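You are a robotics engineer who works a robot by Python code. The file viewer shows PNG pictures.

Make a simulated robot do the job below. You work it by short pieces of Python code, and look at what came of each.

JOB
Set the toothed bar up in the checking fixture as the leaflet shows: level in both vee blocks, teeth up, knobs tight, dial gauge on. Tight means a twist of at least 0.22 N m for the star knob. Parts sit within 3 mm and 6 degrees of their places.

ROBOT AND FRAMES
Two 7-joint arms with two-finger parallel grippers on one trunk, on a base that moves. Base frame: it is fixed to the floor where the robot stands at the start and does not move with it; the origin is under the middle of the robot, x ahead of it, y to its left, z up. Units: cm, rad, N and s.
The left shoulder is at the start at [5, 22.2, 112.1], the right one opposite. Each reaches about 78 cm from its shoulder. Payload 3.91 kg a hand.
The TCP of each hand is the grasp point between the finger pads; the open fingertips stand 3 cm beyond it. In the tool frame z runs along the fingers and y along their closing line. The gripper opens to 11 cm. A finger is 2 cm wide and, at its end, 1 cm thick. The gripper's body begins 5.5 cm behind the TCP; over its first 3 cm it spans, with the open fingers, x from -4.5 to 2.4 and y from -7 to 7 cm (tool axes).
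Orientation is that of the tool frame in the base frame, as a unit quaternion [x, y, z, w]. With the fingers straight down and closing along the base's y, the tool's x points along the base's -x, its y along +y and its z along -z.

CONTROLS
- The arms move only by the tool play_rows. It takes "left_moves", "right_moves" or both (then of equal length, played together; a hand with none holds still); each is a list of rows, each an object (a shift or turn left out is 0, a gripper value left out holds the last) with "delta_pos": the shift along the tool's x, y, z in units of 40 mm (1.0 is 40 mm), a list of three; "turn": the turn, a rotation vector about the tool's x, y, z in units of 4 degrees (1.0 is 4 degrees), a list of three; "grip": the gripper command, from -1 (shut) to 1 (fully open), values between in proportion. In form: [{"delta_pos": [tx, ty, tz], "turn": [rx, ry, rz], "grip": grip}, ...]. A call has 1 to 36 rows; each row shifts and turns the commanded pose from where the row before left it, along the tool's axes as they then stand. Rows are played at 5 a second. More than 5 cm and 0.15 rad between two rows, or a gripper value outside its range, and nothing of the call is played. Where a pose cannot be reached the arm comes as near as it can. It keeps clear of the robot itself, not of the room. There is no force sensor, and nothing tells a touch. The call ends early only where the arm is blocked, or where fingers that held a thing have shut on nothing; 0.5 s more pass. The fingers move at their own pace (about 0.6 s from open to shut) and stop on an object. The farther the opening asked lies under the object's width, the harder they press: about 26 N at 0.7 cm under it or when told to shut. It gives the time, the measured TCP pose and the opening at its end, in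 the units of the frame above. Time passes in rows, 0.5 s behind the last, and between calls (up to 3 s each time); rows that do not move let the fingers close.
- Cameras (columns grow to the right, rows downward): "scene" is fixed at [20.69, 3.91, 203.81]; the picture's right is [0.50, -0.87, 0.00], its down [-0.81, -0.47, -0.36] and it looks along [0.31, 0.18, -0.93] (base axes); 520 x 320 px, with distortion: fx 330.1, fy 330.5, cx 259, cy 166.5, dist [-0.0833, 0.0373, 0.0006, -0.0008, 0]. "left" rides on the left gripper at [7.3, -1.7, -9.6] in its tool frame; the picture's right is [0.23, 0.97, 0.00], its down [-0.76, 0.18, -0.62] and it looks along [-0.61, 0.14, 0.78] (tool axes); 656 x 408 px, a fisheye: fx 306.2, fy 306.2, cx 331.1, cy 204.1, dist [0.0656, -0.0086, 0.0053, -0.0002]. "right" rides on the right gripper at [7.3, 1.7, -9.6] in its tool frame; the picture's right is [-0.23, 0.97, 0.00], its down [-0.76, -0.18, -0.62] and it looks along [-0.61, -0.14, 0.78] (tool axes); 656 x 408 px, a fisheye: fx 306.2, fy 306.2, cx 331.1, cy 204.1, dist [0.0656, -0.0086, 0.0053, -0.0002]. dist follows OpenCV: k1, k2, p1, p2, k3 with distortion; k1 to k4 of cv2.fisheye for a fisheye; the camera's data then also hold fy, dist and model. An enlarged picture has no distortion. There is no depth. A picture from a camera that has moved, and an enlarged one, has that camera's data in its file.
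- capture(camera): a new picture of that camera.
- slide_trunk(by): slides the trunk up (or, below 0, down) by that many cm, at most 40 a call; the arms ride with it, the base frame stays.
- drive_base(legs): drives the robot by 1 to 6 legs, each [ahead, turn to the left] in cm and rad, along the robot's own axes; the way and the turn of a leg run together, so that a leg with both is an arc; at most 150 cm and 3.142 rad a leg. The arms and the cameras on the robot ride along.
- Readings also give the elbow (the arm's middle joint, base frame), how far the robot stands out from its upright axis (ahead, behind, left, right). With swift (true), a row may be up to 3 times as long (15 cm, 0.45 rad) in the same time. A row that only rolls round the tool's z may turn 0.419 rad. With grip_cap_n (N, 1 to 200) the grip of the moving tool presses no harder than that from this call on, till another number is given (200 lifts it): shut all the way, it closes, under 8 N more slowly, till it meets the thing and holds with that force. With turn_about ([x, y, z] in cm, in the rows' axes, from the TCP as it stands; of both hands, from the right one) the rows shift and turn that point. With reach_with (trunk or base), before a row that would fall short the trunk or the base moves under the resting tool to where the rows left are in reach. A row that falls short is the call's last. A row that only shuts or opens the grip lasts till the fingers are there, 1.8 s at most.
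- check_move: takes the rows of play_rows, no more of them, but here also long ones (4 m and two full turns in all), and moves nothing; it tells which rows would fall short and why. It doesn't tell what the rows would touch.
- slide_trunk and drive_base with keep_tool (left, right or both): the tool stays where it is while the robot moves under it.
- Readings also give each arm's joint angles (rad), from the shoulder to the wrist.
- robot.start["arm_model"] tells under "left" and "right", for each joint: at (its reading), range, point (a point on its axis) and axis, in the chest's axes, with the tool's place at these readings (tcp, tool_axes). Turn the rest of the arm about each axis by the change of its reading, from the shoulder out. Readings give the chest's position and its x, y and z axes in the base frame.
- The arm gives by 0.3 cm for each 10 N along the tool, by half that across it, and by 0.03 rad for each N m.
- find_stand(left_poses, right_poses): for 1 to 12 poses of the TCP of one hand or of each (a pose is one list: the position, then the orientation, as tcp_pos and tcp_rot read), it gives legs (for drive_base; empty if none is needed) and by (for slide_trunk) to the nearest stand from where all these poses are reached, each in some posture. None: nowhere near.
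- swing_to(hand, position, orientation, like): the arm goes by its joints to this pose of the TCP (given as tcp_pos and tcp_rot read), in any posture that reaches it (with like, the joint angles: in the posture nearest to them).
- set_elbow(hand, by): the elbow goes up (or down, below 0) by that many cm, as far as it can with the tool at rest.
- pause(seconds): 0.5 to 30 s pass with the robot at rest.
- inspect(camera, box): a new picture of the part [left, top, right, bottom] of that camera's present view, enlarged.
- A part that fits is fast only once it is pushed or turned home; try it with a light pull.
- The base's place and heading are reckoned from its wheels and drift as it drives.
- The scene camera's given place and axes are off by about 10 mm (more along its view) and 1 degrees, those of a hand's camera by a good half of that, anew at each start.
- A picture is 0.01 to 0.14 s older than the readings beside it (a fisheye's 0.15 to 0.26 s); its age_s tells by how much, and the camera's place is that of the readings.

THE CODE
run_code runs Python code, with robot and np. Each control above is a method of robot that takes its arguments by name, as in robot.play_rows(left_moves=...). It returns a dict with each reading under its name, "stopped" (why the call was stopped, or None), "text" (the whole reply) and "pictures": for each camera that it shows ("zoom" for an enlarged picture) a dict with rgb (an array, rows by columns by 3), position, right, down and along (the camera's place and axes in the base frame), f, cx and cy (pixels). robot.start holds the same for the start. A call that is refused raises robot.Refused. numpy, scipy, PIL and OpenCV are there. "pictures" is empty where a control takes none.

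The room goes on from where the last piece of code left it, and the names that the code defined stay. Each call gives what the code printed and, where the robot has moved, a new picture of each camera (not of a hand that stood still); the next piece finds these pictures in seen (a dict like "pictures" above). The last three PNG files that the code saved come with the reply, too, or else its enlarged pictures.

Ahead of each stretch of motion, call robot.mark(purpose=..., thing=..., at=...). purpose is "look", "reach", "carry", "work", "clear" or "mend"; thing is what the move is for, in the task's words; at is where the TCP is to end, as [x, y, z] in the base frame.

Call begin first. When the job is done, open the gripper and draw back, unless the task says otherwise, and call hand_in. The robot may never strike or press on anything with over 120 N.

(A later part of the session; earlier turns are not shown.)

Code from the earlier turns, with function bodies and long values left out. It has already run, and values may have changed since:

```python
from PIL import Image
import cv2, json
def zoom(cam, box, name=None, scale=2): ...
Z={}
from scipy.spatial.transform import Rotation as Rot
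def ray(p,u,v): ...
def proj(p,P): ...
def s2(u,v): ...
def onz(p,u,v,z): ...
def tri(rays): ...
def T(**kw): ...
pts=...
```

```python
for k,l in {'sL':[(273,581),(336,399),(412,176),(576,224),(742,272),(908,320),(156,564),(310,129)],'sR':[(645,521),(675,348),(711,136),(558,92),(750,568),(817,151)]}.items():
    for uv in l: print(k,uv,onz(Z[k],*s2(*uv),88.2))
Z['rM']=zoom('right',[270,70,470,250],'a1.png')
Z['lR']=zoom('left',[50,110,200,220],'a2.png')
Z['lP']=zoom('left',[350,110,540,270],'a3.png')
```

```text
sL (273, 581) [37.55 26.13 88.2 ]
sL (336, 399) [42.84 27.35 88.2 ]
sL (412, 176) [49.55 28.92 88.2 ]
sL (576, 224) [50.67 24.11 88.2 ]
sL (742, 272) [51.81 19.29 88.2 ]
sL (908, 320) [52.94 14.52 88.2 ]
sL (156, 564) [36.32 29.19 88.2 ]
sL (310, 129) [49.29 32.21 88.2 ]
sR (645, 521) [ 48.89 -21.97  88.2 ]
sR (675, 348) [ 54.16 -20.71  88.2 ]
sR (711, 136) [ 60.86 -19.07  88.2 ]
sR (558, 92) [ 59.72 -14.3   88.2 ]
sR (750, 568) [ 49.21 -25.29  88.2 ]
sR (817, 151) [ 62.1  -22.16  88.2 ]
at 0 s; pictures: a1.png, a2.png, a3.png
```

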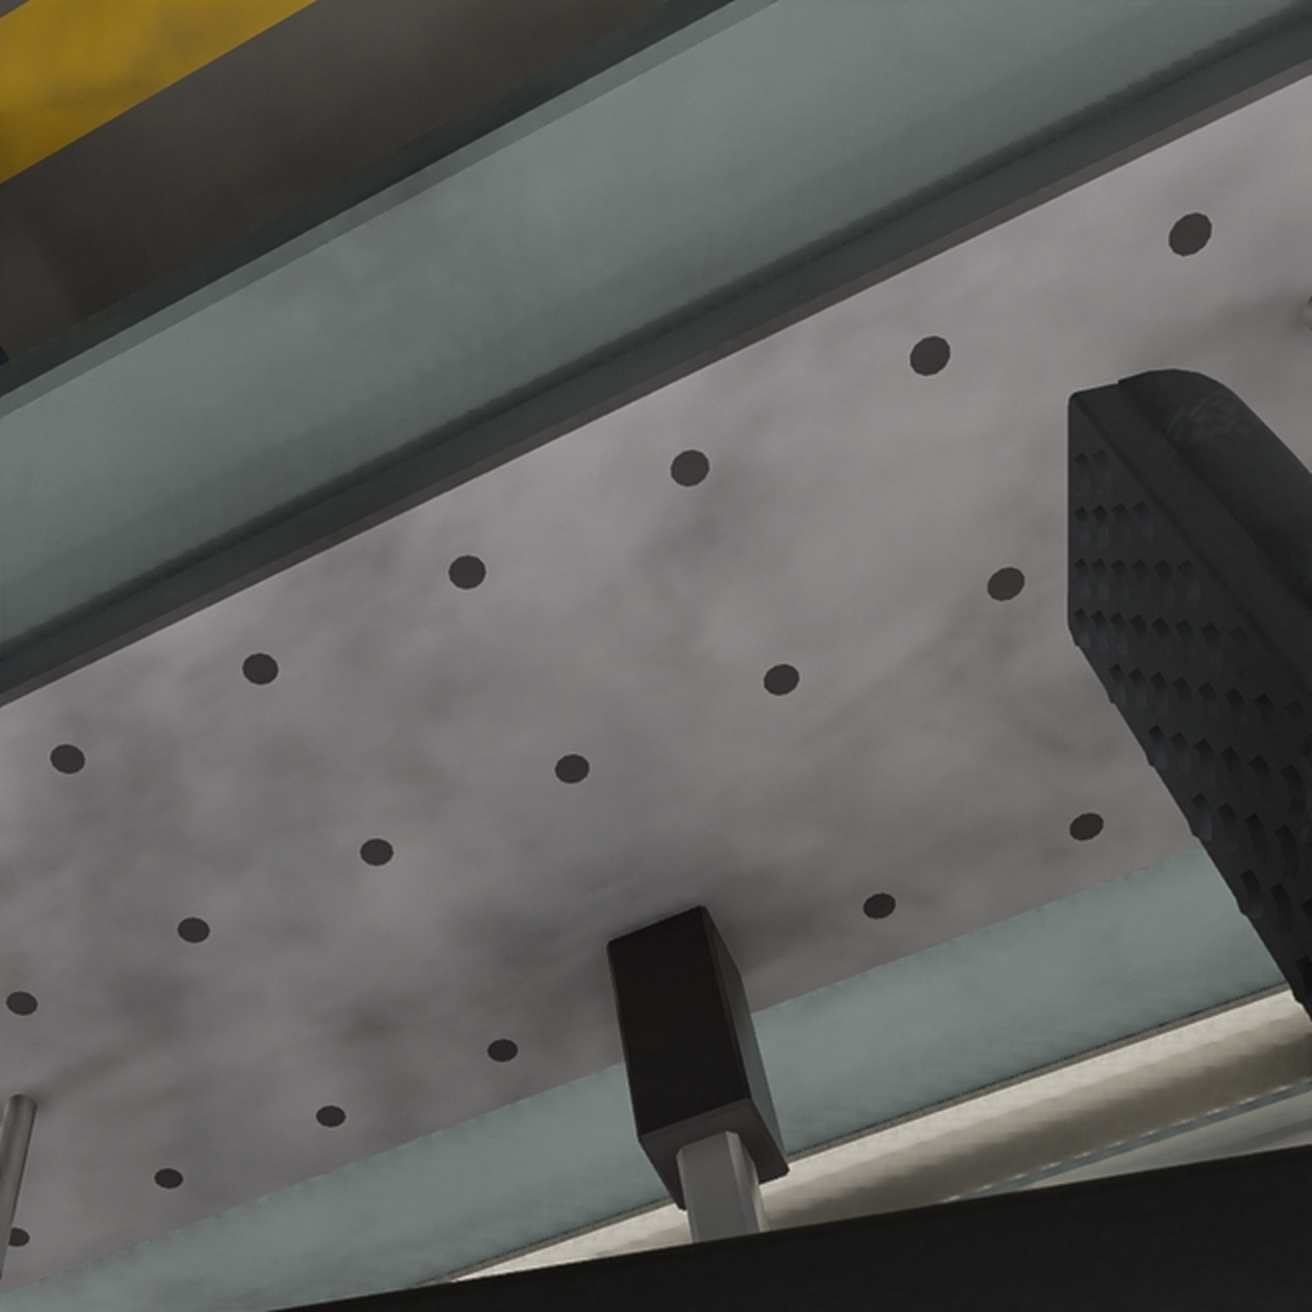

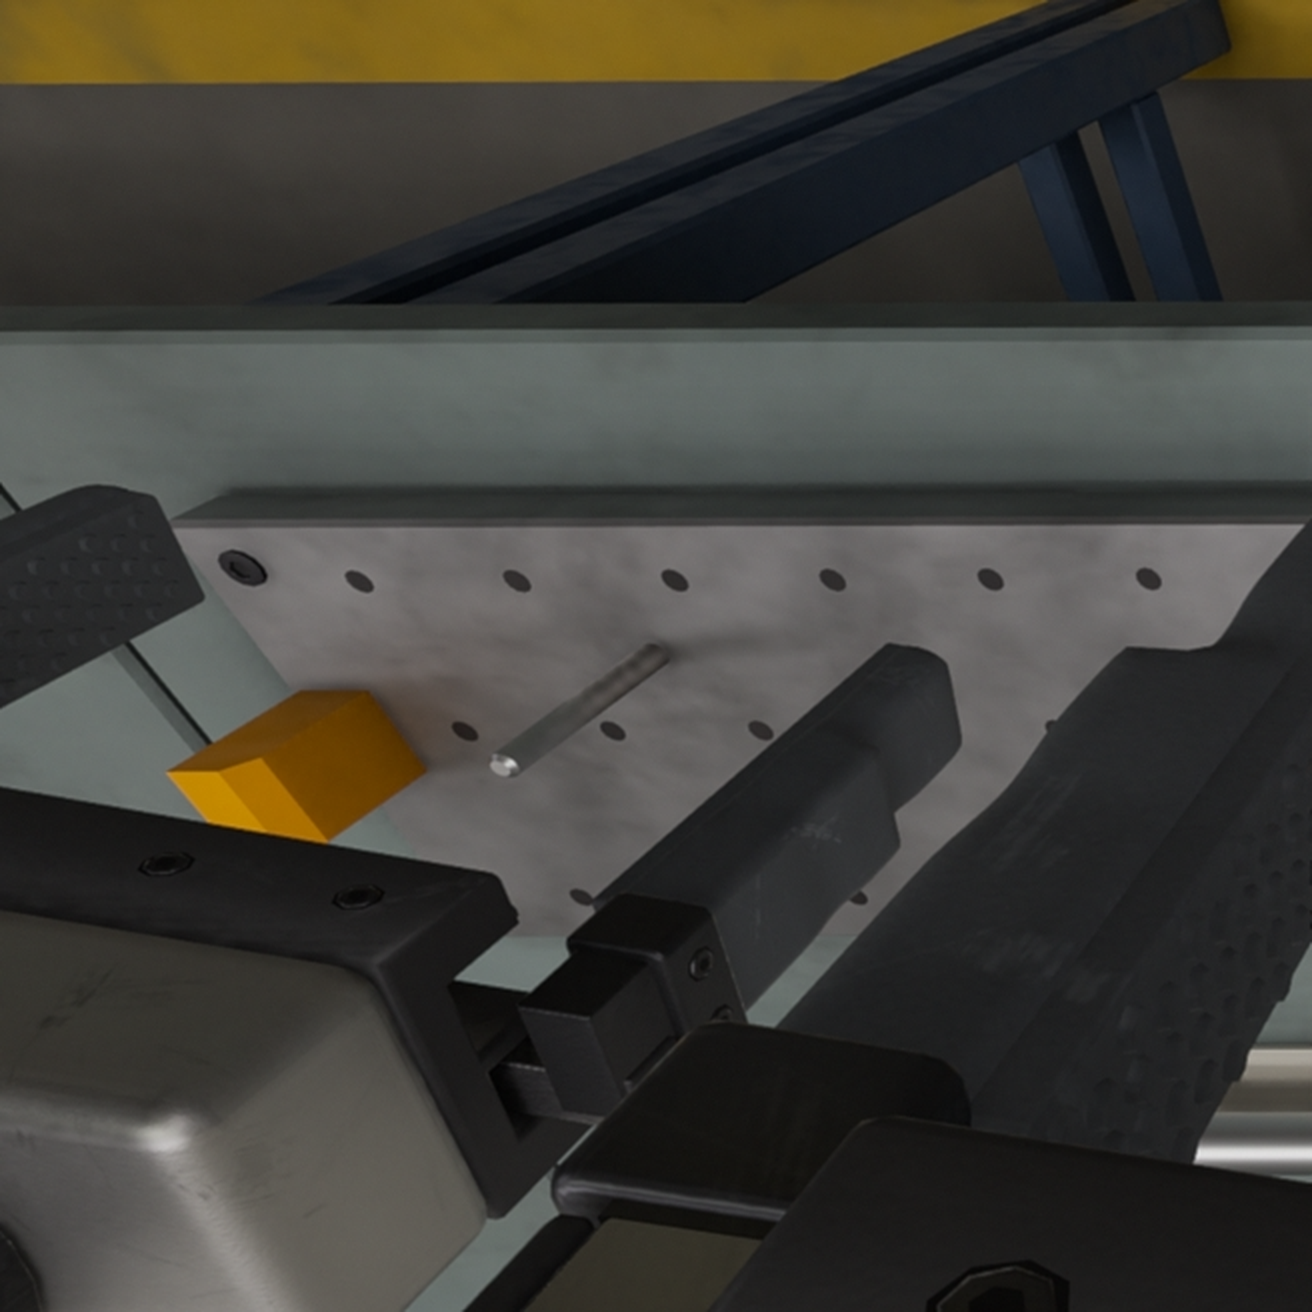

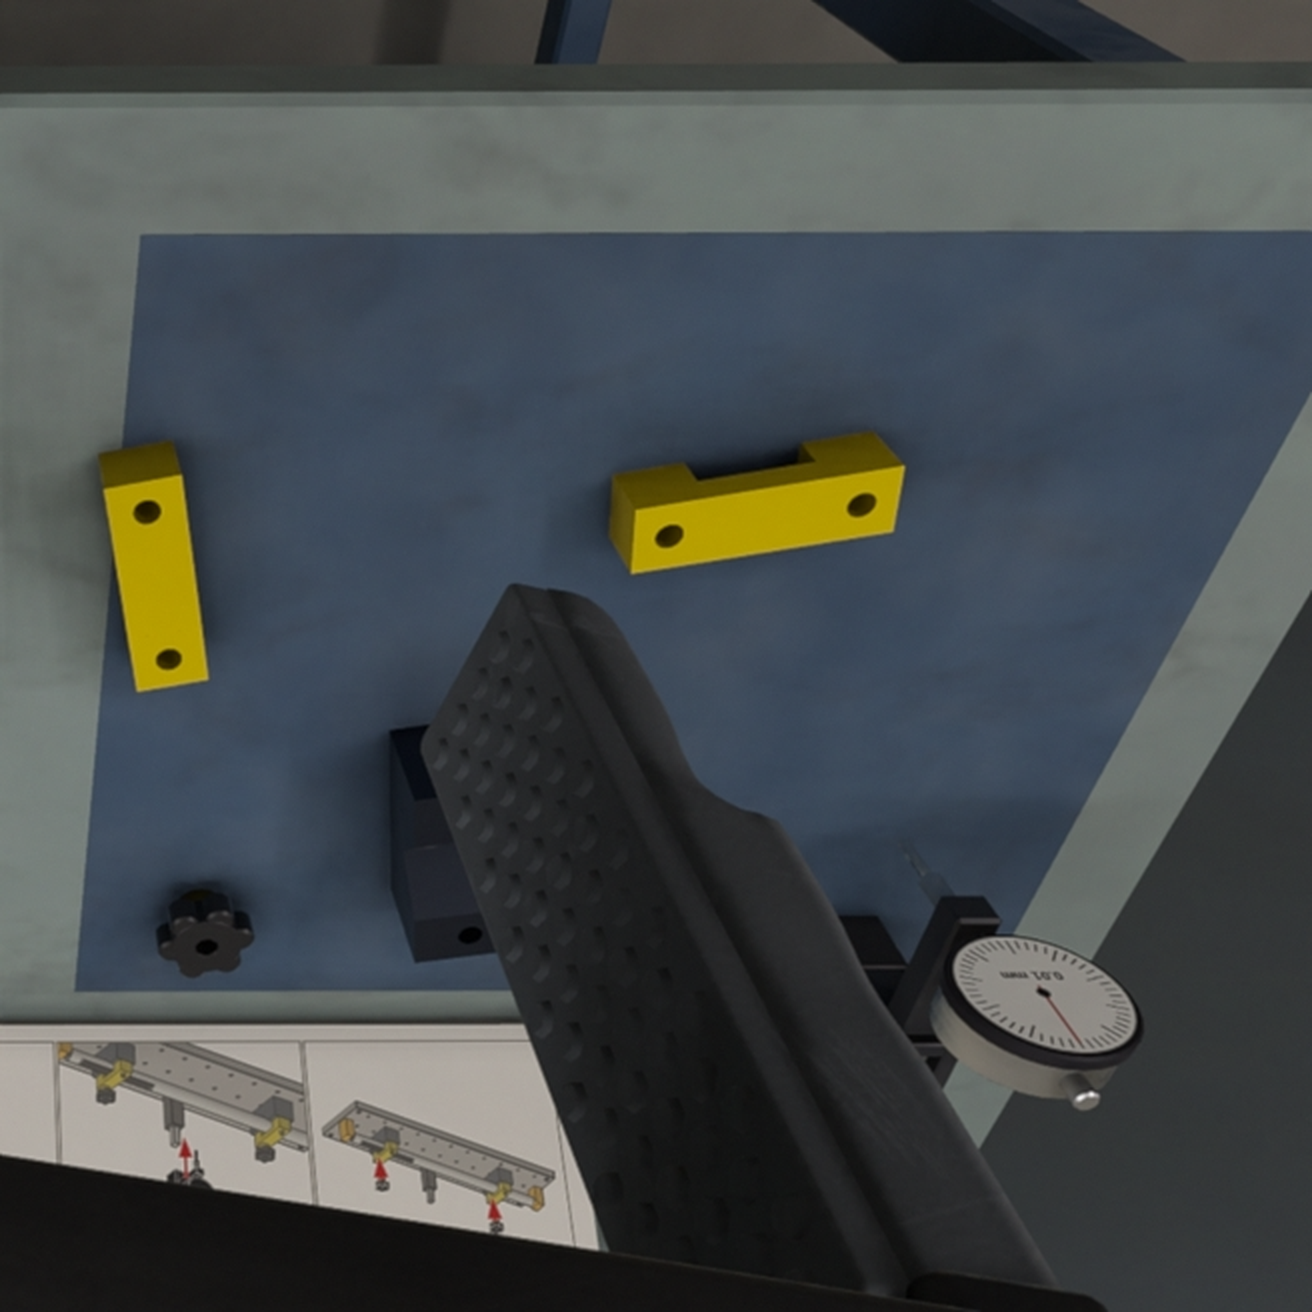

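```python
from scipy.optimize import least_squares
from scipy import ndimage as ndi
def blobs(p, rmin=3, rmax=40):
    g=p['rgb'].astype(np.float32).mean(2)
    g=cv2.GaussianBlur(g,(0,0),0.7)
    k=2*rmax+1
    bg=cv2.morphologyEx(g,cv2.MORPH_CLOSE,cv2.getStructuringElement(cv2.MORPH_ELLIPSE,(k,k)))
    m=(g<0.72*bg)&(bg>60)
    lab,n=ndi.label(m); out=[]
    H,W=g.shape
    for i,sl in enumerate(ndi.find_objects(lab)):
        mm=(lab[sl]==i+1); A=mm.sum()
        if A<np.pi*rmin**2 or A>np.pi*rmax**2: continue
        if sl[0].start<4 or sl[1].start<4 or sl[0].stop>H-4 or sl[1].stop>W-4: continue
        yy,xx=np.nonzero(mm); C=np.cov(np.stack([xx,yy]))+np.eye(2)/12; ev=np.linalg.eigvalsh(C)
        if ev[0]<=0: continue
        fill=A/(4*np.pi*np.sqrt(ev[0]*ev[1]))
        if fill<0.955 or ev[1]/ev[0]>8: continue
        y0,y1,x0,x1=sl[0].start-4,sl[0].stop+4,sl[1].start-4,sl[1].stop+4
        sub=g[y0:y1,x0:x1]; M=(lab[y0:y1,x0:x1]==i+1)
        D=ndi.binary_dilation(M,iterations=2); ring=ndi.binary_dilation(M,iterations=4)&~D
        hi=np.median(sub[ring]); lo=np.median(sub[M])
        if sub[ring].std()>0.07*hi: continue
        w=np.clip((hi-sub)/(hi-lo)*1.5-0.25,0,1)*D
        Y,X=np.mgrid[y0:y1,x0:x1]
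        out.append(((w*X).sum()/w.sum(),(w*Y).sum()/w.sum(),np.sqrt(w.sum()/np.pi)))
    return np.array(out).reshape(-1,3)
def camT(p):
    T_=np.eye(4); M=np.stack([p['right'],p['down'],p['along']],1); U,_,V=np.linalg.svd(M); T_[:3,:3]=U@V; T_[:3,3]=p['position']; return T_
def mkT(rv,t):
    T_=np.eye(4); T_[:3,:3]=Rot.from_rotvec(rv).as_matrix(); T_[:3,3]=t; return T_
inv=np.linalg.inv
def tp(T_,P): return np.asarray(P,float)@T_[:3,:3].T+T_[:3,3]
BF=mkT([0,0,0.231],[49.3,2.3,88.0])
ROWS=[-5.5,0,7.0]
GRID=[(i,j) for i in range(3) for j in range(-5,6) if not (i==2 and j==0)]
def withT(p,T_):
    q=dict(p); q['position']=T_[:3,3].copy(); q['right'],q['down'],q['along']=T_[:3,0].copy(),T_[:3,1].copy(),T_[:3,2].copy(); return q
def match(p,FC,tol=1.8):
    q=withT(p,FC); out=[]
    for u,v,r in blobs(p):
        o,d=ray(q,u,v)
        if d[2]>=0: continue
        P=onz(q,u,v,0)
        i=int(np.argmin([abs(P[0]-x) for x in ROWS])); j=int(round(P[1]/5))
        if abs(j)<=5 and np.hypot(P[0]-ROWS[i],P[1]-5*j)<tol and (i,j) in GRID:
            out.append((i,j,(u-p['cx'])/p['f'],(v-p['cy'])/p['f'],p['f']))
    return out
ST={'s':['sL','sM','sR'],'l':['lL','lR'],'r':['rL','rM','rR']}
OBS={k:np.array(sum([match(Z[n],inv(BF)@camT(Z[n])) for n in v],[])) for k,v in ST.items()}
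print({k:len(v) for k,v in OBS.items()})
def res(FC,o,rows=None):
    rows=ROWS if rows is None else rows
    P=np.stack([np.array(rows)[o[:,0].astype(int)],o[:,1]*5,0*o[:,0]],1)
    c=tp(inv(FC),P)
    return ((c[:,:2]/c[:,2:]-o[:,2:4])*o[:,4:5]).ravel()
F0={k:inv(BF)@camT(Z[v[0]]) for k,v in ST.items()}
def f(x):
    return np.concatenate([res(F0[k]@mkT(x[6*n:6*n+3],x[6*n+3:6*n+6]),OBS[k],[x[18],0,x[19]]) for n,k in enumerate(ST)])
s=least_squares(f,np.r_[np.zeros(18),-5.5,7.0],loss='soft_l1',f_scale=0.3)
np.set_printoptions(precision=3,suppress=True,linewidth=160)
print(s.x[:18].reshape(3,6),s.x[18:]); print(np.round(s.fun,2))
```

```text
{'s': 31, 'l': 18, 'r': 32}
[[ 0.012  0.01  -0.002 -0.081  1.136 -1.227]
 [-0.001 -0.003  0.003  0.375 -0.371 -1.23 ]
 [ 0.002 -0.003  0.015  0.183 -0.233 -0.147]] [-5.498  6.996]
[  0.05  -0.1    0.05   0.04  -0.01   0.03  -0.03   0.1    0.07   0.01  -0.07   0.05   0.02   0.22  -0.03   0.19   0.02   0.05  -0.04   0.18   0.01  -0.13
  -0.02  -0.12  -0.02  -0.08  -0.     0.01  -0.07  -0.16  -0.     0.06   0.02  -0.25  -0.01  -0.13  -0.07  -0.22   0.1    0.07   0.04   0.13   0.08   0.08
 -52.41  -6.99  -0.02  -0.11   0.    -0.03   0.12   0.01   0.05   0.11  -0.09   0.17   0.05  -0.     0.06   0.07   0.05   0.05  -0.06   0.02   0.01  -0.
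   0.03  -0.03  -0.06  -0.01   0.07  -0.08  -0.03   0.02  -0.06  -0.03  -0.01  -0.04   0.03   0.07  -0.05   0.05  -0.    -0.03  -0.03  -0.02   0.1    0.08
   0.1    0.15  -0.11  -0.05   0.04   0.05  -0.    -0.04   0.07  -0.05  -0.08   0.03   0.02   0.05   0.08   0.12  -0.1    0.03   0.16  -0.07   0.06   0.03
   0.19   0.06  -0.12   0.01  -0.04   0.    -0.07  -0.04   0.12   0.08  -0.05  -0.07   0.12   0.07   0.04  -0.05   0.05   0.1    0.07  -0.02   0.05  -0.08
   0.17   0.09   0.09  -0.01   0.24   0.07   0.11   0.07   0.05   0.02   0.05   0.13  -0.14  -0.02  -0.16  -0.04  -0.07  -0.02  -0.01  -0.1   -0.06  -0.01
  -0.25  -0.19   0.15   0.01  -0.17  -0.07  -0.04   0.03]
at 0 s; pictures: none, as the robot has not moved
```

```python
def pnp(FC0,o):
    for it in range(2):
        s=least_squares(lambda x:res(FC0@mkT(x[:3],x[3:]),o),np.zeros(6),loss='soft_l1',f_scale=0.3)
        e=np.linalg.norm(s.fun.reshape(-1,2),axis=1); FC0=FC0@mkT(s.x[:3],s.x[3:]); o=o[e<max(0.8,3*np.median(e))]
    return FC0,o,float(np.sqrt(np.mean(res(FC0,o)**2)))
FC={}
for k in ST:
    FC[k],OBS[k],e=pnp(F0[k],OBS[k]); 
    B=camT(Z[ST[k][0]])@inv(FC[k]); print(k,len(OBS[k]),e,FC[k][:3,3],'BF',B[:3,3],Rot.from_matrix(B[:3,:3]).as_rotvec())
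Q={}
for n in Z:
    k='s' if n in('gauge','v1','v2') else n[0]
    Q[n]=withT(Z[n],FC[k])
def T(**kw):
    return tri([ray(Q[k],*s2(*v)) for k,v in kw.items()])
def ON(k,uv,z): return onz(Q[k],*s2(*uv),z)
pts.update({'pinR':dict(sR=(464,327),rR=(496,784),lR=(501,767)),'studR':dict(sR=(507,137),rR=(718,1048)),
'clampA h near':dict(lP=(147,512),rL=(932,599)),'clampA h far':dict(lP=(168,659),rL=(942,765)),
'clampA c1':dict(lP=(105,488),rL=(878,597)),'clampA c2':dict(lP=(183,475),rL=(985,533)),'clampA c3':dict(lP=(208,680),rL=(993,768)),'clampA c4':dict(lP=(137,691),rL=(897,818)),
'clampA b1':dict(lP=(99,454),rL=(810,585)),
'mat corner':dict(lP=(141,235),rL=(884,282)),'mat corner2':dict(lP=(76,991),rL=(749,1171)),
'knobA':dict(lP=(206,947),rL=(957,1067),v1=(833,282)),
'v1 hole far':dict(lP=(470,935),v1=(445,234)),'v1 corner':dict(lP=(415,962),v1=(533,204)),
'stopL c1':dict(sL=(151,358),lL=(1001,767),rL=(782,730)),'stopL c2':dict(sL=(189,252),lL=(1000,887),rL=(768,839)),
'stopL c3':dict(sL=(206,375),lL=(926,767),rL=(710,760)),'stopL c4':dict(sL=(232,389),lL=(897,749),rL=(659,762)),'stopL b':dict(sL=(243,428),lL=(901,650),rL=(557,723)),
'stopR c1':dict(sR=(868,418),lR=(168,772)),'stopR c3':dict(sR=(816,403),lR=(224,771)),'stopR c4':dict(sR=(786,401),lR=(260,758)),'stopR b':dict(sR=(739,417),lR=(368,691)),
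'dial ctr':dict(gauge=(334,457),lP=(1044,992)),'dial cap':dict(gauge=(306,346),lP=(1087,1100)),'tip':dict(gauge=(477,576),lP=(902,843)),
})
for n,v in pts.items(): print(n,T(**v))
```

```text
s 30 0.09118661468510761 [-29.108   7.821 116.498] BF [48.847  3.284 86.818] [0.004 0.017 0.233]
l 18 0.058369670345644616 [-29.002  28.819  47.873] BF [50.453  2.336 87.219] [0.    0.001 0.235]
r 32 0.09483208780661488 [-21.91    6.265  34.909] BF [49.561  2.097 88.052] [-0.008  0.001  0.244]
screw near (array([-6.017, 28.292,  0.09 ]), [0.01, 0.01, 0.0])
screw far (array([ 7.461, 28.282,  0.102]), [0.02, 0.0, 0.02])
h near (array([-5.508, 25.003,  0.013]), [0.01, 0.0, 0.01])
h mid (array([-0.016, 24.991,  0.047]), [0.01, 0.01, 0.01])
h far (array([ 7.   , 24.996,  0.016]), [0.01, 0.01, 0.01])
pin top (array([-2.89 , 17.019,  6.813]), [0.01, 0.01, 0.01])
stud top (array([ 2.921, 17.018,  7.495]), [0.01, 0.01])
pinR (array([ -2.939, -16.94 ,   6.909]), [0.01, 0.03, 0.02])
studR (array([  2.835, -16.941,   7.642]), [0.01, 0.01])
clampA h near (array([-0.43 , 36.648,  0.085]), [0.0, 0.0])
clampA h far (array([ 5.214, 37.834,  0.103]), [0.0, 0.0])
clampA c1 (array([-1.23 , 35.276,  0.059]), [0.04, 0.04])
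clampA c2 (array([-1.698, 37.653,  0.039]), [0.02, 0.02])
clampA c3 (array([ 6.058, 39.256,  0.118]), [0.01, 0.01])
clampA c4 (array([ 6.556, 36.917,  0.079]), [0.0, 0.0])
clampA b1 (array([-1.178, 35.301, -2.213]), [0.02, 0.02])
mat corner (array([-8.473, 36.029, -2.198]), [0.01, 0.01])
mat corner2 (array([23.464, 36.081, -2.183]), [0.01, 0.01])
knobA (array([18.613, 40.541,  0.16 ]), [0.02, 0.03, 0.01])
v1 hole far (array([16.363, 49.67 ,  1.844]), [0.01, 0.01])
v1 corner (array([17.783, 47.92 ,  1.81 ]), [0.03, 0.03])
stopL c1 (array([-1.609, 29.48 ,  5.007]), [0.03, 0.03, 0.0])
stopL c2 (array([ 1.549, 29.483,  5.014]), [0.03, 0.03, 0.02])
stopL c3 (array([-1.617, 27.88 ,  5.01 ]), [0.04, 0.03, 0.02])
stopL c4 (array([-1.594, 27.235,  4.194]), [0.05, 0.06, 0.03])
stopL b (array([-1.58 , 27.26 ,  0.007]), [0.02, 0.01, 0.01])
stopR c1 (array([ -1.584, -29.485,   4.937]), [0.03, 0.03])
stopR c3 (array([ -1.53 , -27.969,   4.763]), [0.06, 0.06])
stopR c4 (array([ -1.607, -27.285,   4.173]), [0.04, 0.04])
stopR b (array([ -1.539, -27.268,  -0.003]), [0.0, 0.0])
dial ctr (array([12.856, 65.97 ,  8.079]), [0.01, 0.01])
dial cap (array([13.965, 65.928, 11.645]), [0.03, 0.03])
tip (array([14.15 , 65.713, -0.652]), [0.02, 0.02])
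at 0 s; pictures: none, as the robot has not moved
```

```python
def enh(z,name,g=2.2,scale=2):
    a=z['rgb'].astype(float)*g
    im=Image.fromarray(np.clip(a,0,255).astype(np.uint8)); im=im.resize((im.width*scale, im.height*scale), Image.LANCZOS); im.save(name)
Z['lf1']=zoom('left',[135,115,255,235]); enh(Z['lf1'],'a1.png',3)
Z['lf2']=zoom('left',[395,170,515,290]); enh(Z['lf2'],'a2.png',3)
```

```text
at 0 s; pictures: a1.png, a2.png
```

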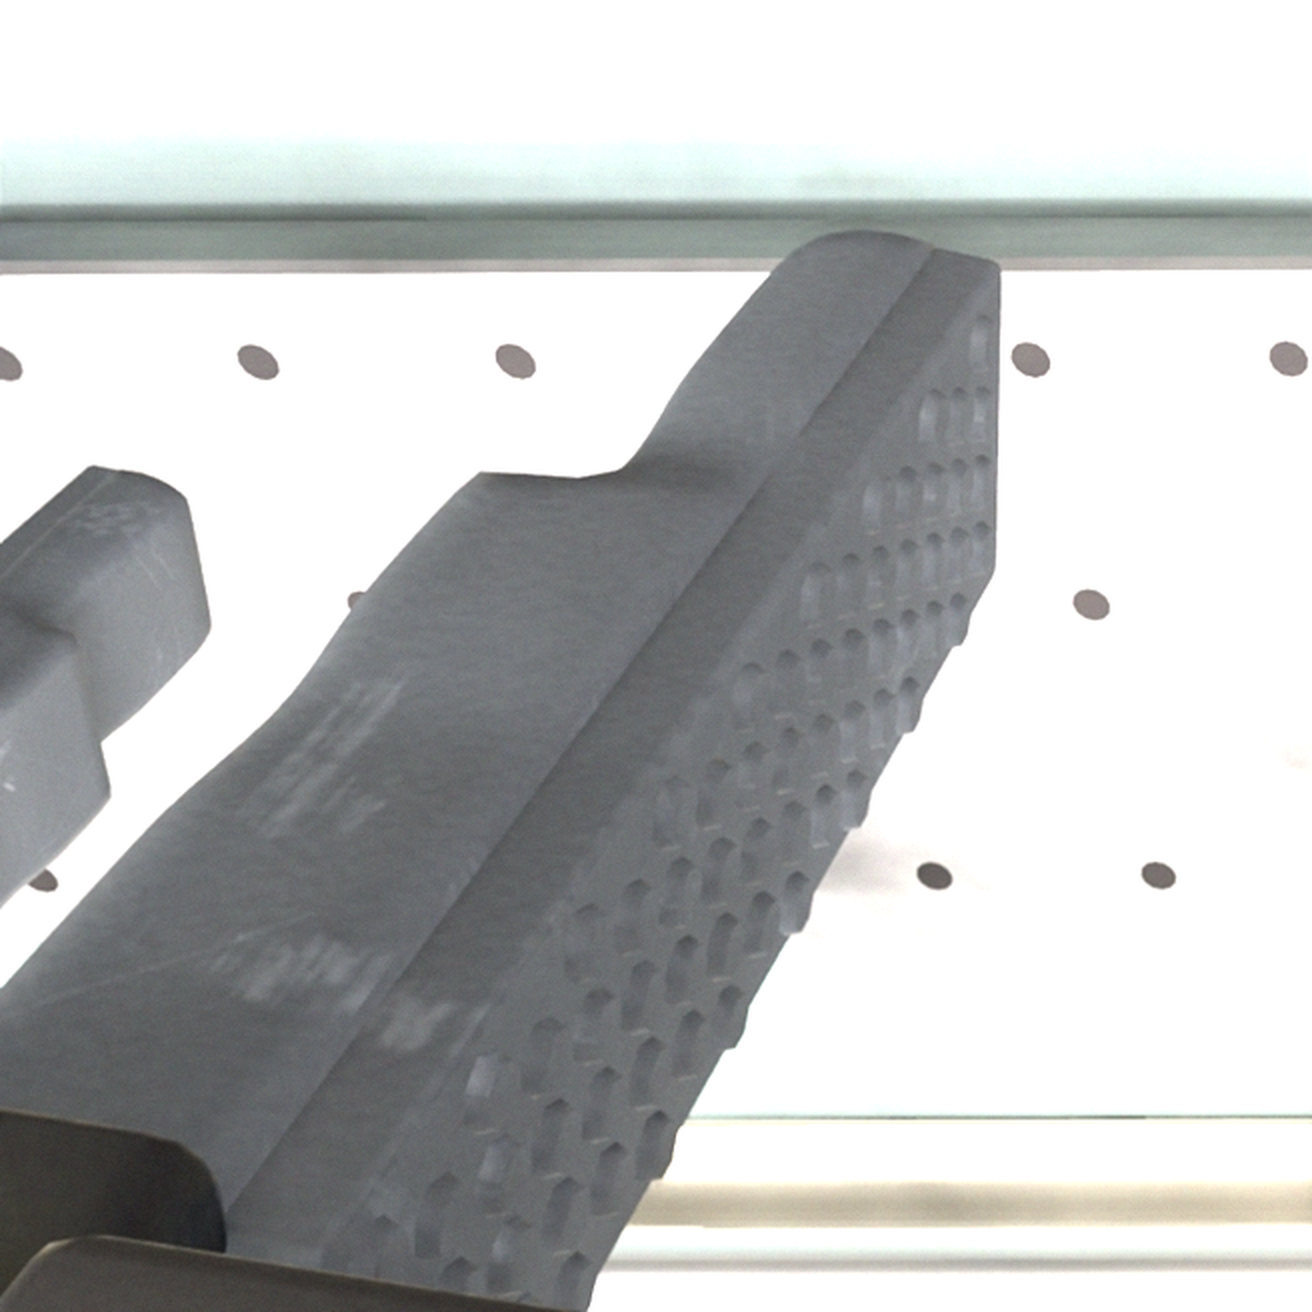

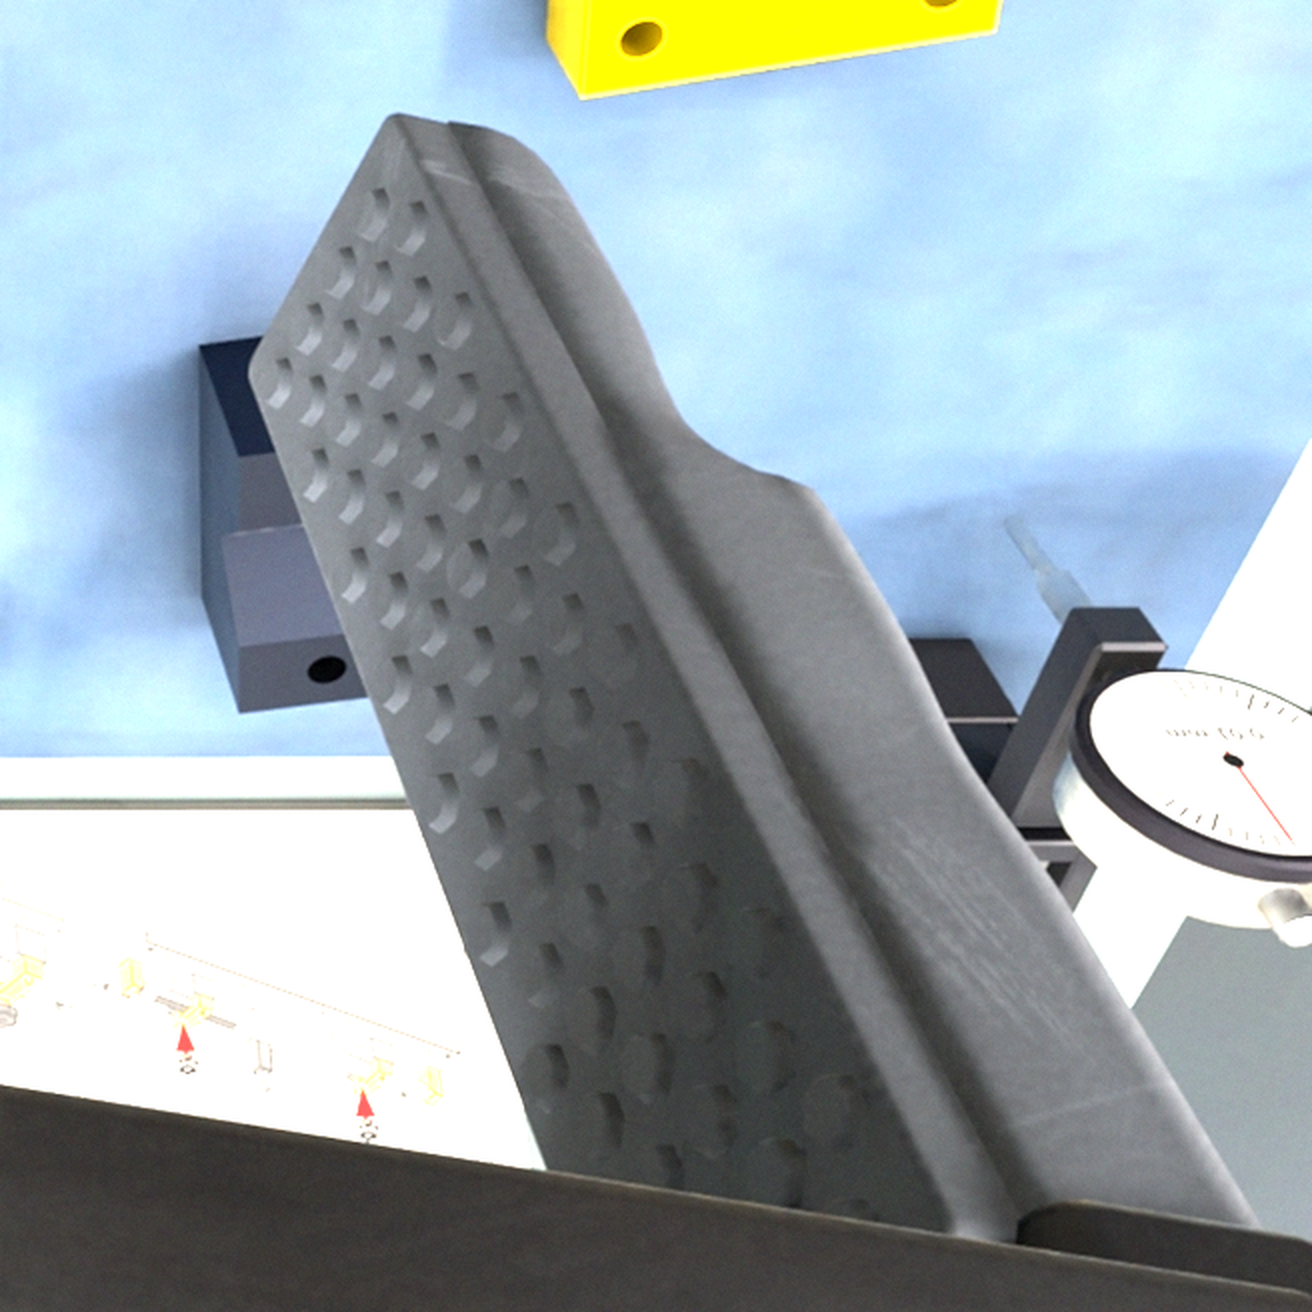

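```python
def poseT(pos,q):
    T_=np.eye(4); T_[:3,:3]=Rot.from_quat(q).as_matrix(); T_[:3,3]=pos; return T_
def tcpT(r,h): return poseT(r[h+'_tcp_pos'],r[h+'_tcp_rot'])
def fk(r,h,q=None):
    m=robot.start['arm_model'][h]; q=np.array(r[h+'_joint angles'] if q is None else q); T_=np.eye(4)
    for i in range(7):
        a=np.array(m['axis'][i]);a=a/np.linalg.norm(a);p=np.array(m['point'][i]); R=Rot.from_rotvec(a*(q[i]-m['at'][i])).as_matrix()
        E=np.eye(4);E[:3,:3]=R;E[:3,3]=p-R@p; T_=T_@E
    M=np.eye(4);M[:3,:3]=np.array(m['tool_axes']).T;M[:3,3]=m['tcp']
    C=np.eye(4);C[:3,:3]=np.array(r['chest axes']).T;C[:3,3]=r['chest position']
    return C@T_@M
st=robot.start
TC0={}
for h,n in (('left','lL'),('right','rL')):
    TC0[h]=inv(tcpT(st,h))@camT(Z[n]); print(h,TC0[h]); print(inv(fk(st,h))@camT(Z[n]))
tips={'left':[('lf1',(1001,262),(1,-5.5)),('lf1',(996,575),(-1,-5.5)),('lf2',(392,110),(1,5.5)),('lf2',(245,370),(-1,5.5))],
'right':[('rR',(238,138),(1,-5.5)),('rR',(392,412),(-1,-5.5)),('rM',(1069,394),(1,5.5)),('rM',(1068,632),(-1,5.5))]}
for h in tips:
    for n,uv,xy in tips[h]:
        print(h,xy,onz(withT(Z[n],TC0[h]),*s2(*uv),3.0))
r=robot.capture(camera='left'); print(r['text']); print(r.keys()); print({a:b for a,b in r['pictures']['left'].items() if a!='rgb'})
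```

```text
left [[ 0.227 -0.761 -0.608  7.153]
 [ 0.974  0.178  0.141 -1.736]
 [ 0.001 -0.624  0.781 -9.43 ]
 [ 0.     0.     0.     1.   ]]
[[ 0.229 -0.76  -0.608  7.314]
 [ 0.973  0.18   0.143 -1.68 ]
 [ 0.001 -0.625  0.781 -9.514]
 [ 0.     0.     0.     1.   ]]
right [[-0.229 -0.76  -0.608  7.3  ]
 [ 0.973 -0.179 -0.143  1.66 ]
 [-0.    -0.625  0.781 -9.53 ]
 [ 0.     0.     0.     1.   ]]
[[-0.231 -0.76  -0.607  7.331]
 [ 0.973 -0.18  -0.144  1.815]
 [ 0.    -0.624  0.781 -9.548]
 [ 0.     0.     0.     1.   ]]
left (1, -5.5) [ 0.611 -5.218  3.   ]
left (-1, -5.5) [-1.208 -5.24   3.   ]
left (1, 5.5) [0.471 5.146 3.   ]
left (-1, 5.5) [-1.341  5.106  3.   ]
right (1, -5.5) [ 1.396 -5.816  3.   ]
right (-1, -5.5) [-0.521 -5.824  3.   ]
right (1, 5.5) [1.409 5.23  3.   ]
right (-1, 5.5) [-0.527  5.22   3.   ]
taken
dict_keys(['stopped', 'text', 'taken', 'pictures'])
{'position': array([ 15.61,  23.6 , 135.15]), 'right': array([-0.229,  0.973, -0.001]), 'down': array([0.76 , 0.179, 0.624]), 'along': array([ 0.608,  0.142, -0.781]), 'f': 306.2, 'cx': 331.1, 'cy': 204.1, 'fy': 306.2, 'dist': array([ 0.066, -0.009,  0.005, -0.   ]), 'model': 'fisheye', 'age_s': 0.179}
at 0 s; pictures: none, as the robot has not moved
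```

```python
def zs(n,box,name=None,g=1.0):
    Z[n]=zoom('scene',box); Q[n]=withT(Z[n],FC['s'])
    if name: enh(Z[n],name,g)
zs('sb1',[236,142,306,186],'a1.png')
zs('sb2',[325,168,395,212],'a2.png')
zs('srob',[130,220,300,320],'a3.png',1.5)
```

```text
at 0 s; pictures: a1.png, a2.png, a3.png
```

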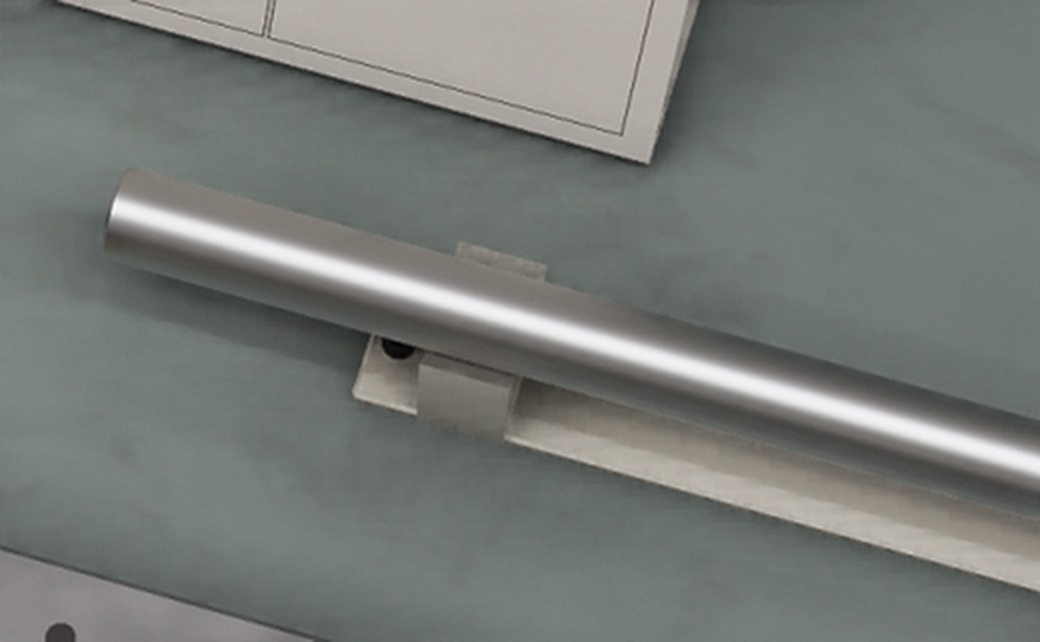

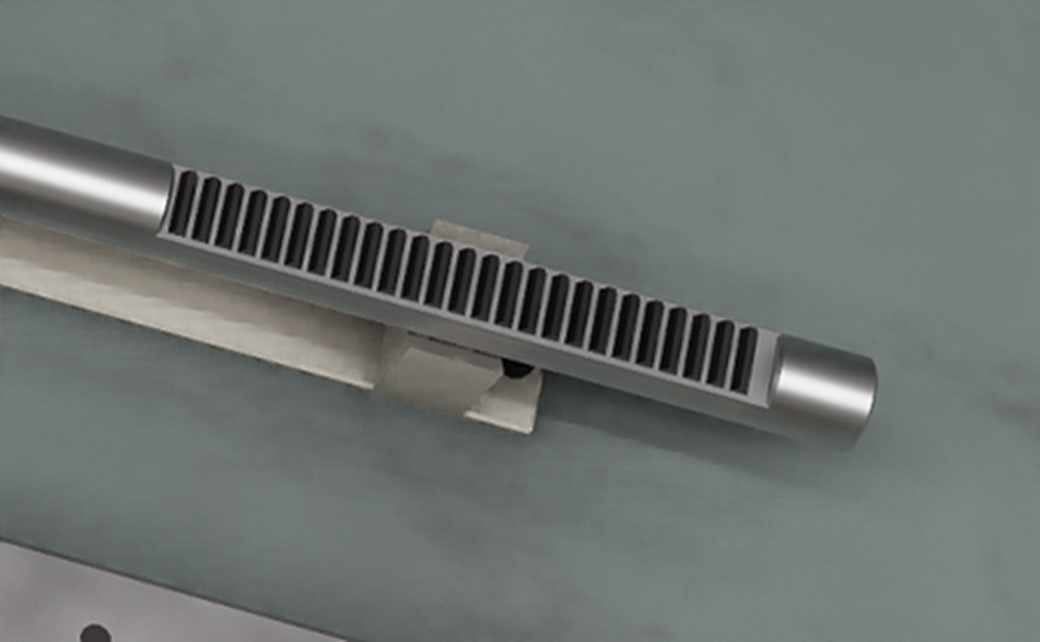

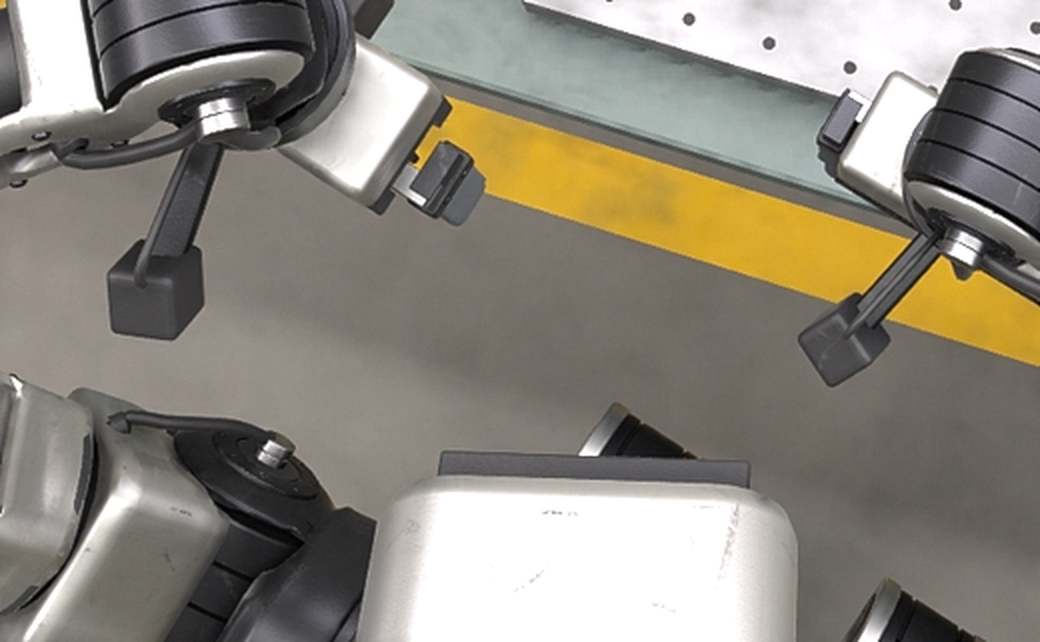

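```python
# joint fit of mounts and plate place
TCn={'left':TC0['left'].copy(),'right':TC0['right'].copy()}
TCn['right'][:3,3]=[7.3,1.68,-9.55]
Mi=np.diag([1,-1,1,1.]); TCn['left']=Mi@TCn['right']@np.diag([-1,1,1,1.])
print(TCn['left'])
CAL=[dict(h='left',BT=camT(Z['lL'])@inv(TCn['left']),FC=FC['l'],stand=0),dict(h='right',BT=camT(Z['rL'])@inv(TCn['right']),FC=FC['r'],stand=0)]
def calib(verbose=True):
    global TC,BFs
    ns=max(c['stand'] for c in CAL)+1
    def un(x):
        tc={h:mkT([0,0,0],x[6*i+3:6*i+6])@TCn[h]@mkT(x[6*i:6*i+3],[0,0,0]) for i,h in enumerate(('left','right'))}
        b=[mkT([0,0,x[14+3*k+2]],[x[14+3*k],x[15+3*k],x[13]]) for k in range(ns)]
        return tc,b
    def f(x):
        tc,b=un(x); R=[x[0:3]/0.01,x[6:9]/0.01,x[3:6]/0.6,x[9:12]/0.6]
        for h in tips:
            for n,uv,xy in tips[h]:
                P=onz(withT(Z[n],tc[h]),*s2(*uv),3.0); R.append((P[:2]-[xy[0]*x[12],xy[1]])/0.03)
        for c in CAL:
            E=inv(c['BT'])@b[c['stand']]@c['FC']@inv(tc[c['h']])
            R.append(E[:3,3]/0.08); R.append(Rot.from_matrix(E[:3,:3]).as_rotvec()/0.002)
        return np.concatenate(R)
    s=least_squares(f,np.r_[np.zeros(12),0.96,88,np.tile([49.5,2.3,0.237],ns)])
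    TC,BFs=un(s.x)
    if verbose: print(s.x); print(np.round(s.fun[12:28],1)); print(np.round(s.fun[28:].reshape(-1,6),1))
calib(); BF=BFs[0]
print('bar L', ON('sb1',(128,167),2),ON('sb1',(103,258),2), 'R',ON('sb2',(878,358),2),ON('sb2',(856,447),2))
print('rest', T(sb1=(353,397),lL=(660,1169)), T(sb1=(397,345),lL=(633,1222)), ON('sb2',(529,432),-1.6))
for z in (1,1.5,2,2.5,3): print(z, ON('lL',(903,1262),z), ON('sb1',(116,212),z))
for n,l in {'v1':[(445,234),(398,448),(375,187),(533,204),(472,498),(310,483),(357,266),(517,282),(489,416),(329,399)],'v2':[(374,214),(576,301),(380,138),(293,259),(574,380),(658,256)]}.items():
    print(n,[ON(n,uv,1.8)[:2] for uv in l])
print('knobs',ON('v1',(138,158),0.15),ON('v1',(833,282),0.15))
print('gauge post base',ON('gauge',(606,446),-2.2),ON('gauge',(645,369),-2.2),ON('gauge',(519,421),-2.2))
S0=withT(st['pictures']['scene'],FC['s'])
print('leaflet',ON('sb1',(650,163),-2.2),ON('gauge',(985,340),-2.2))
for z in (15,20,25,30): print(z,onz(S0,181,54,z),onz(S0,297,83,z))
print('bench edge',ON('lL',(600,150),-2.2),ON('lL',(600,132),-2.5),onz(S0,95,195,-2.2),onz(S0,158,73,-2.2))
print('foot',ON('rL',(455,128),-88),ON('rL',(455,68),-83))
L0=withT(st['pictures']['left'],FC['l']);R0=withT(st['pictures']['right'],FC['r'])
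print('feet',onz(L0,433,55,-88),onz(L0,194,58,-88),onz(R0,262,82,-88))
for z in (-88,-80,-72): print('wheel',tp(BF,ON('srob',(620,405),z)),tp(BF,ON('srob',(890,580),z)))
```

```text
[[ 0.229 -0.76  -0.608  7.3  ]
 [ 0.973  0.179  0.143 -1.68 ]
 [ 0.    -0.625  0.781 -9.55 ]
 [ 0.     0.     0.     1.   ]]
[-0.001  0.006 -0.009  0.685 -0.212 -0.646  0.002  0.007  0.002 -0.462  0.145  0.051  0.963 87.957 50.048  2.529  0.246]
[ 0.2 -0.1 -0.1  0.   0.1  0.4 -0.  -0.2 -0.2  0.1  0.5  0.  -0.1 -0.1 -0.4 -0.2]
[[ 0.4  0.3 -0.4 -0.1 -0.  -0.2]
 [-0.4 -0.3  0.4 -0.3  0.   0.3]]
bar L [19.196 27.016  2.   ] [16.546 26.848  2.   ] R [ 19.301 -27.198   2.   ] [ 16.8   -27.015   2.   ]
rest (array([16.293, 19.999, -2.014]), [0.05, 0.05]) (array([17.783, 19.206, -1.376]), [0.0, 0.0]) [ 16.167 -19.898  -1.6  ]
1 [17.063 26.979  1.   ] [18.294 27.091  1.   ]
1.5 [16.572 26.999  1.5  ] [18.088 27.007  1.5  ]
2 [16.081 27.018  2.   ] [17.883 26.924  2.   ]
2.5 [15.589 27.038  2.5  ] [17.678 26.841  2.5  ]
3 [15.098 27.058  3.   ] [17.473 26.757  3.   ]
v1 [array([16.381, 49.672]), array([10.667, 48.641]), array([17.08 , 51.803]), array([17.787, 47.896]), array([ 9.96 , 46.444]), array([ 9.184, 50.33 ]), array([14.931, 51.418]), array([15.675, 47.5  ]), array([12.106, 46.843]), array([11.391, 50.728])]
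v2 [array([36.182, 70.976]), array([35.296, 65.265]), array([38.294, 71.733]), array([34.386, 72.337]), array([33.177, 64.431]), array([37.097, 63.857])]
knobs [16.756 58.433  0.15 ] [18.627 40.539  0.15 ]
gauge post base [19.236 64.778 -2.2  ] [21.662 64.714 -2.2  ] [19.25  67.265 -2.2  ]
leaflet [25.218 14.241 -2.2  ] [25.119 56.441 -2.2  ]
15 [47.018 61.369 15.   ] [46.915 14.782 15.   ]
20 [43.268 58.732 20.   ] [43.17  14.439 20.   ]
25 [39.518 56.094 25.   ] [39.425 14.096 25.   ]
30 [35.767 53.456 30.   ] [35.68  13.753 30.   ]
bench edge [-12.232  21.144  -2.2  ] [-12.504  21.135  -2.5  ] [-11.991  76.682  -2.2  ] [47.068 76.203 -2.2  ]
foot [ -4.609  72.3   -88.   ] [ -8.839  69.739 -83.   ]
feet [ -3.811  73.289 -88.   ] [ -4.479 -33.102 -88.   ] [ -3.839 -33.546 -88.   ]
wheel [19.126 19.456 -0.043] [ 19.11  -10.891  -0.043]
wheel [19.157 18.814  7.957] [ 19.141 -10.347   7.957]
wheel [19.187 18.171 15.957] [19.172 -9.802 15.957]
at 0 s; pictures: none, as the robot has not moved
```

```python
def Rdown(yaw,tilt=0.0):
    # tool in frame F: fingers down, camera side toward -X when yaw=0; tilt>0 leans the wrist toward the camera side
    return Rot.from_rotvec([0,0,yaw]).as_matrix()@Rot.from_rotvec([0,-tilt,0]).as_matrix()@np.diag([-1,1,-1.])
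def FT(x,y,z,yaw=0.0,tilt=0.0):
    T_=np.eye(4); T_[:3,:3]=Rdown(np.radians(yaw),np.radians(tilt)); T_[:3,3]=[x,y,z]; return T_
def plist(T_): return [float(v) for v in np.r_[T_[:3,3],Rot.from_matrix(T_[:3,:3]).as_quat()]]
def standof(legs,x=0,y=0,h=0):
    for a,t in legs:
        if abs(t)<1e-6: x+=a*np.cos(h);y+=a*np.sin(h)
        else:
            x+=a/t*(np.sin(h+t)-np.sin(h)); y-=a/t*(np.cos(h+t)-np.cos(h)); h+=t
    P=tp(inv(BF),[x,y,0]); return P[:2],np.degrees(h-np.arctan2(BF[1,0],BF[0,0]))
tests={'vee2':([FT(35.7,68.1,1.3,-9)],None),'vee2b':([FT(35.7,68.1,1.3,81)],None),'vee2+L':([FT(35.7,68.1,1.3,81),FT(0,17,12)],None),
'all':([FT(35.7,68.1,1.3,81),FT(0,17,12),FT(0,-17,12)],None),
'rest':([FT(20,66,8),FT(0,17,12),FT(2.9,-17,12),FT(18,10,3,90)],[FT(18,-10,3,90)]),
'far':([FT(42,68.1,1.3,0)],None),'far2':([FT(48,68.1,1.3,0)],None),'both':([FT(28,22,3)],[FT(28,-22,3)]),'both2':([FT(34,22,3)],[FT(34,-22,3)])}
for n,(l,r_) in tests.items():
    kw=dict(left_poses=[plist(BF@t) for t in l])
    if r_: kw['right_poses']=[plist(BF@t) for t in r_]
    try:
        r=robot.find_stand(**kw); print(n,r['text'].replace('\n','; '), standof(r['legs']) if r.get('legs') is not None else None)
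    except Exception as e: print(n,'ERR',e)
```

```text
vee2 legs: [[0.0, 1.374], [38.24, 0.0], [0.0, -1.897]]; by: 0.0 (array([-32.765,  44.293]), np.float64(-44.0695409056691))
vee2b legs: [[0.0, 1.374], [38.24, 0.0], [0.0, -1.897]]; by: 0.0 (array([-32.765,  44.293]), np.float64(-44.0695409056691))
vee2+L legs: [[0.0, 1.374], [38.24, 0.0], [0.0, -1.897]]; by: 0.0 (array([-32.765,  44.293]), np.float64(-44.0695409056691))
all legs: None; by: None None
rest legs: None; by: None None
far legs: [[0.0, 1.311], [116.43, 0.0], [0.0, -2.358]]; by: 0.0 (array([  7.272, 111.586]), np.float64(-74.09252937052426))
far2 legs: [[0.0, 1.25], [118.59, 0.0], [0.0, -2.297]]; by: 0.0 (array([ 14.535, 109.779]), np.float64(-74.09252937052426))
both legs: [[0.0, 0.321], [23.72, 0.0], [0.0, -0.059]]; by: 0.0 (array([-25.502,  11.517]), np.float64(0.9076460121005149))
both2 legs: None; by: None None
at 0 s; pictures: scene
```

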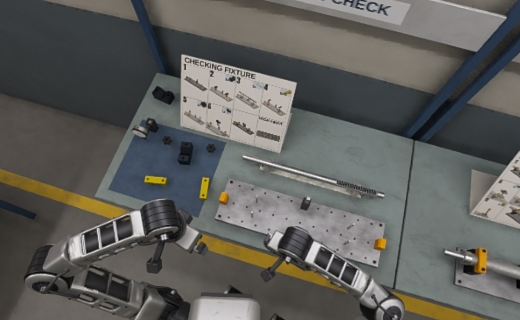

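```python
def fs(l,r_=None):
    kw={}
    if l: kw['left_poses']=[plist(BF@t) for t in l]
    if r_: kw['right_poses']=[plist(BF@t) for t in r_]
    r=robot.find_stand(**kw)
    if r.get('legs') is None: return None
    p,h=standof(r['legs']); c,s_=np.cos(np.radians(h)),np.sin(np.radians(h))
    return p,round(float(h),1),r['by'],p+[5*c-22.2*s_,5*s_+22.2*c]
for y in (10,5,0,-5,-10): print(y,fs([FT(35.7,68.1,1.3,81),FT(0,y,12)]))
for x in (30,33,36,38,40,42,44): print(x,fs([FT(x,25,3)]))
for x in (30,33,36,38): print(x,fs([FT(x,28,3)],[FT(x-22,-12,3)]))
m=robot.start['arm_model']['left']
for e in (0.035,0.2,0.4,0.6,0.8,1.0,1.2):
    p=np.array(m['point']);a=np.array(m['axis'][3]); w=p[3]+Rot.from_rotvec(a*(e-m['at'][3])).apply(p[5]-p[3]); print(e,np.linalg.norm(w-p[1]))
```

```text
10 (array([-32.765,  44.293]), -44.1, 0.0, array([-13.732,  56.766]))
5 (array([-32.765,  44.293]), -74.1, 0.0, array([-10.045,  45.569]))
0 (array([-32.765,  44.293]), -74.1, 0.0, array([-10.045,  45.569]))
-5 (array([-32.765,  44.293]), -74.1, 0.0, array([-10.045,  45.569]))
-10 None
30 (array([-34.607,   6.088]), -44.1, 0.0, array([-15.562,  18.542]))
33 (array([-32.782,  13.368]), -44.1, 0.0, array([-13.736,  25.822]))
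36 (array([-32.782,  13.368]), -74.1, 0.0, array([-10.061,  14.644]))
38 (array([-32.782,  13.368]), -74.1, 0.0, array([-10.061,  14.644]))
40 (array([-32.782,  13.368]), -74.1, 0.0, array([-10.061,  14.644]))
42 (array([-32.782,  13.368]), -74.1, 0.0, array([-10.061,  14.644]))
44 (array([-32.782,  13.368]), -74.1, 0.0, array([-10.061,  14.644]))
30 (array([-30.951,  20.627]), -29.1, 0.0, array([-15.781,  37.589]))
33 (array([-29.149,  -3.   ]), -14.1, 0.0, array([-18.89 ,  17.312]))
36 (array([-30.951,  20.627]), -29.1, 0.0, array([-15.781,  37.589]))
38 (array([-30.951,  20.627]), -29.1, 0.0, array([-15.781,  37.589]))
0.035 58.62080521559797
0.2 58.66601636704454
0.4 58.1861570974405
0.6 57.12512792456162
0.8 55.49353876576868
1.0 53.30770637115802
1.2 50.5894933737037
at 0 s; pictures: scene
```

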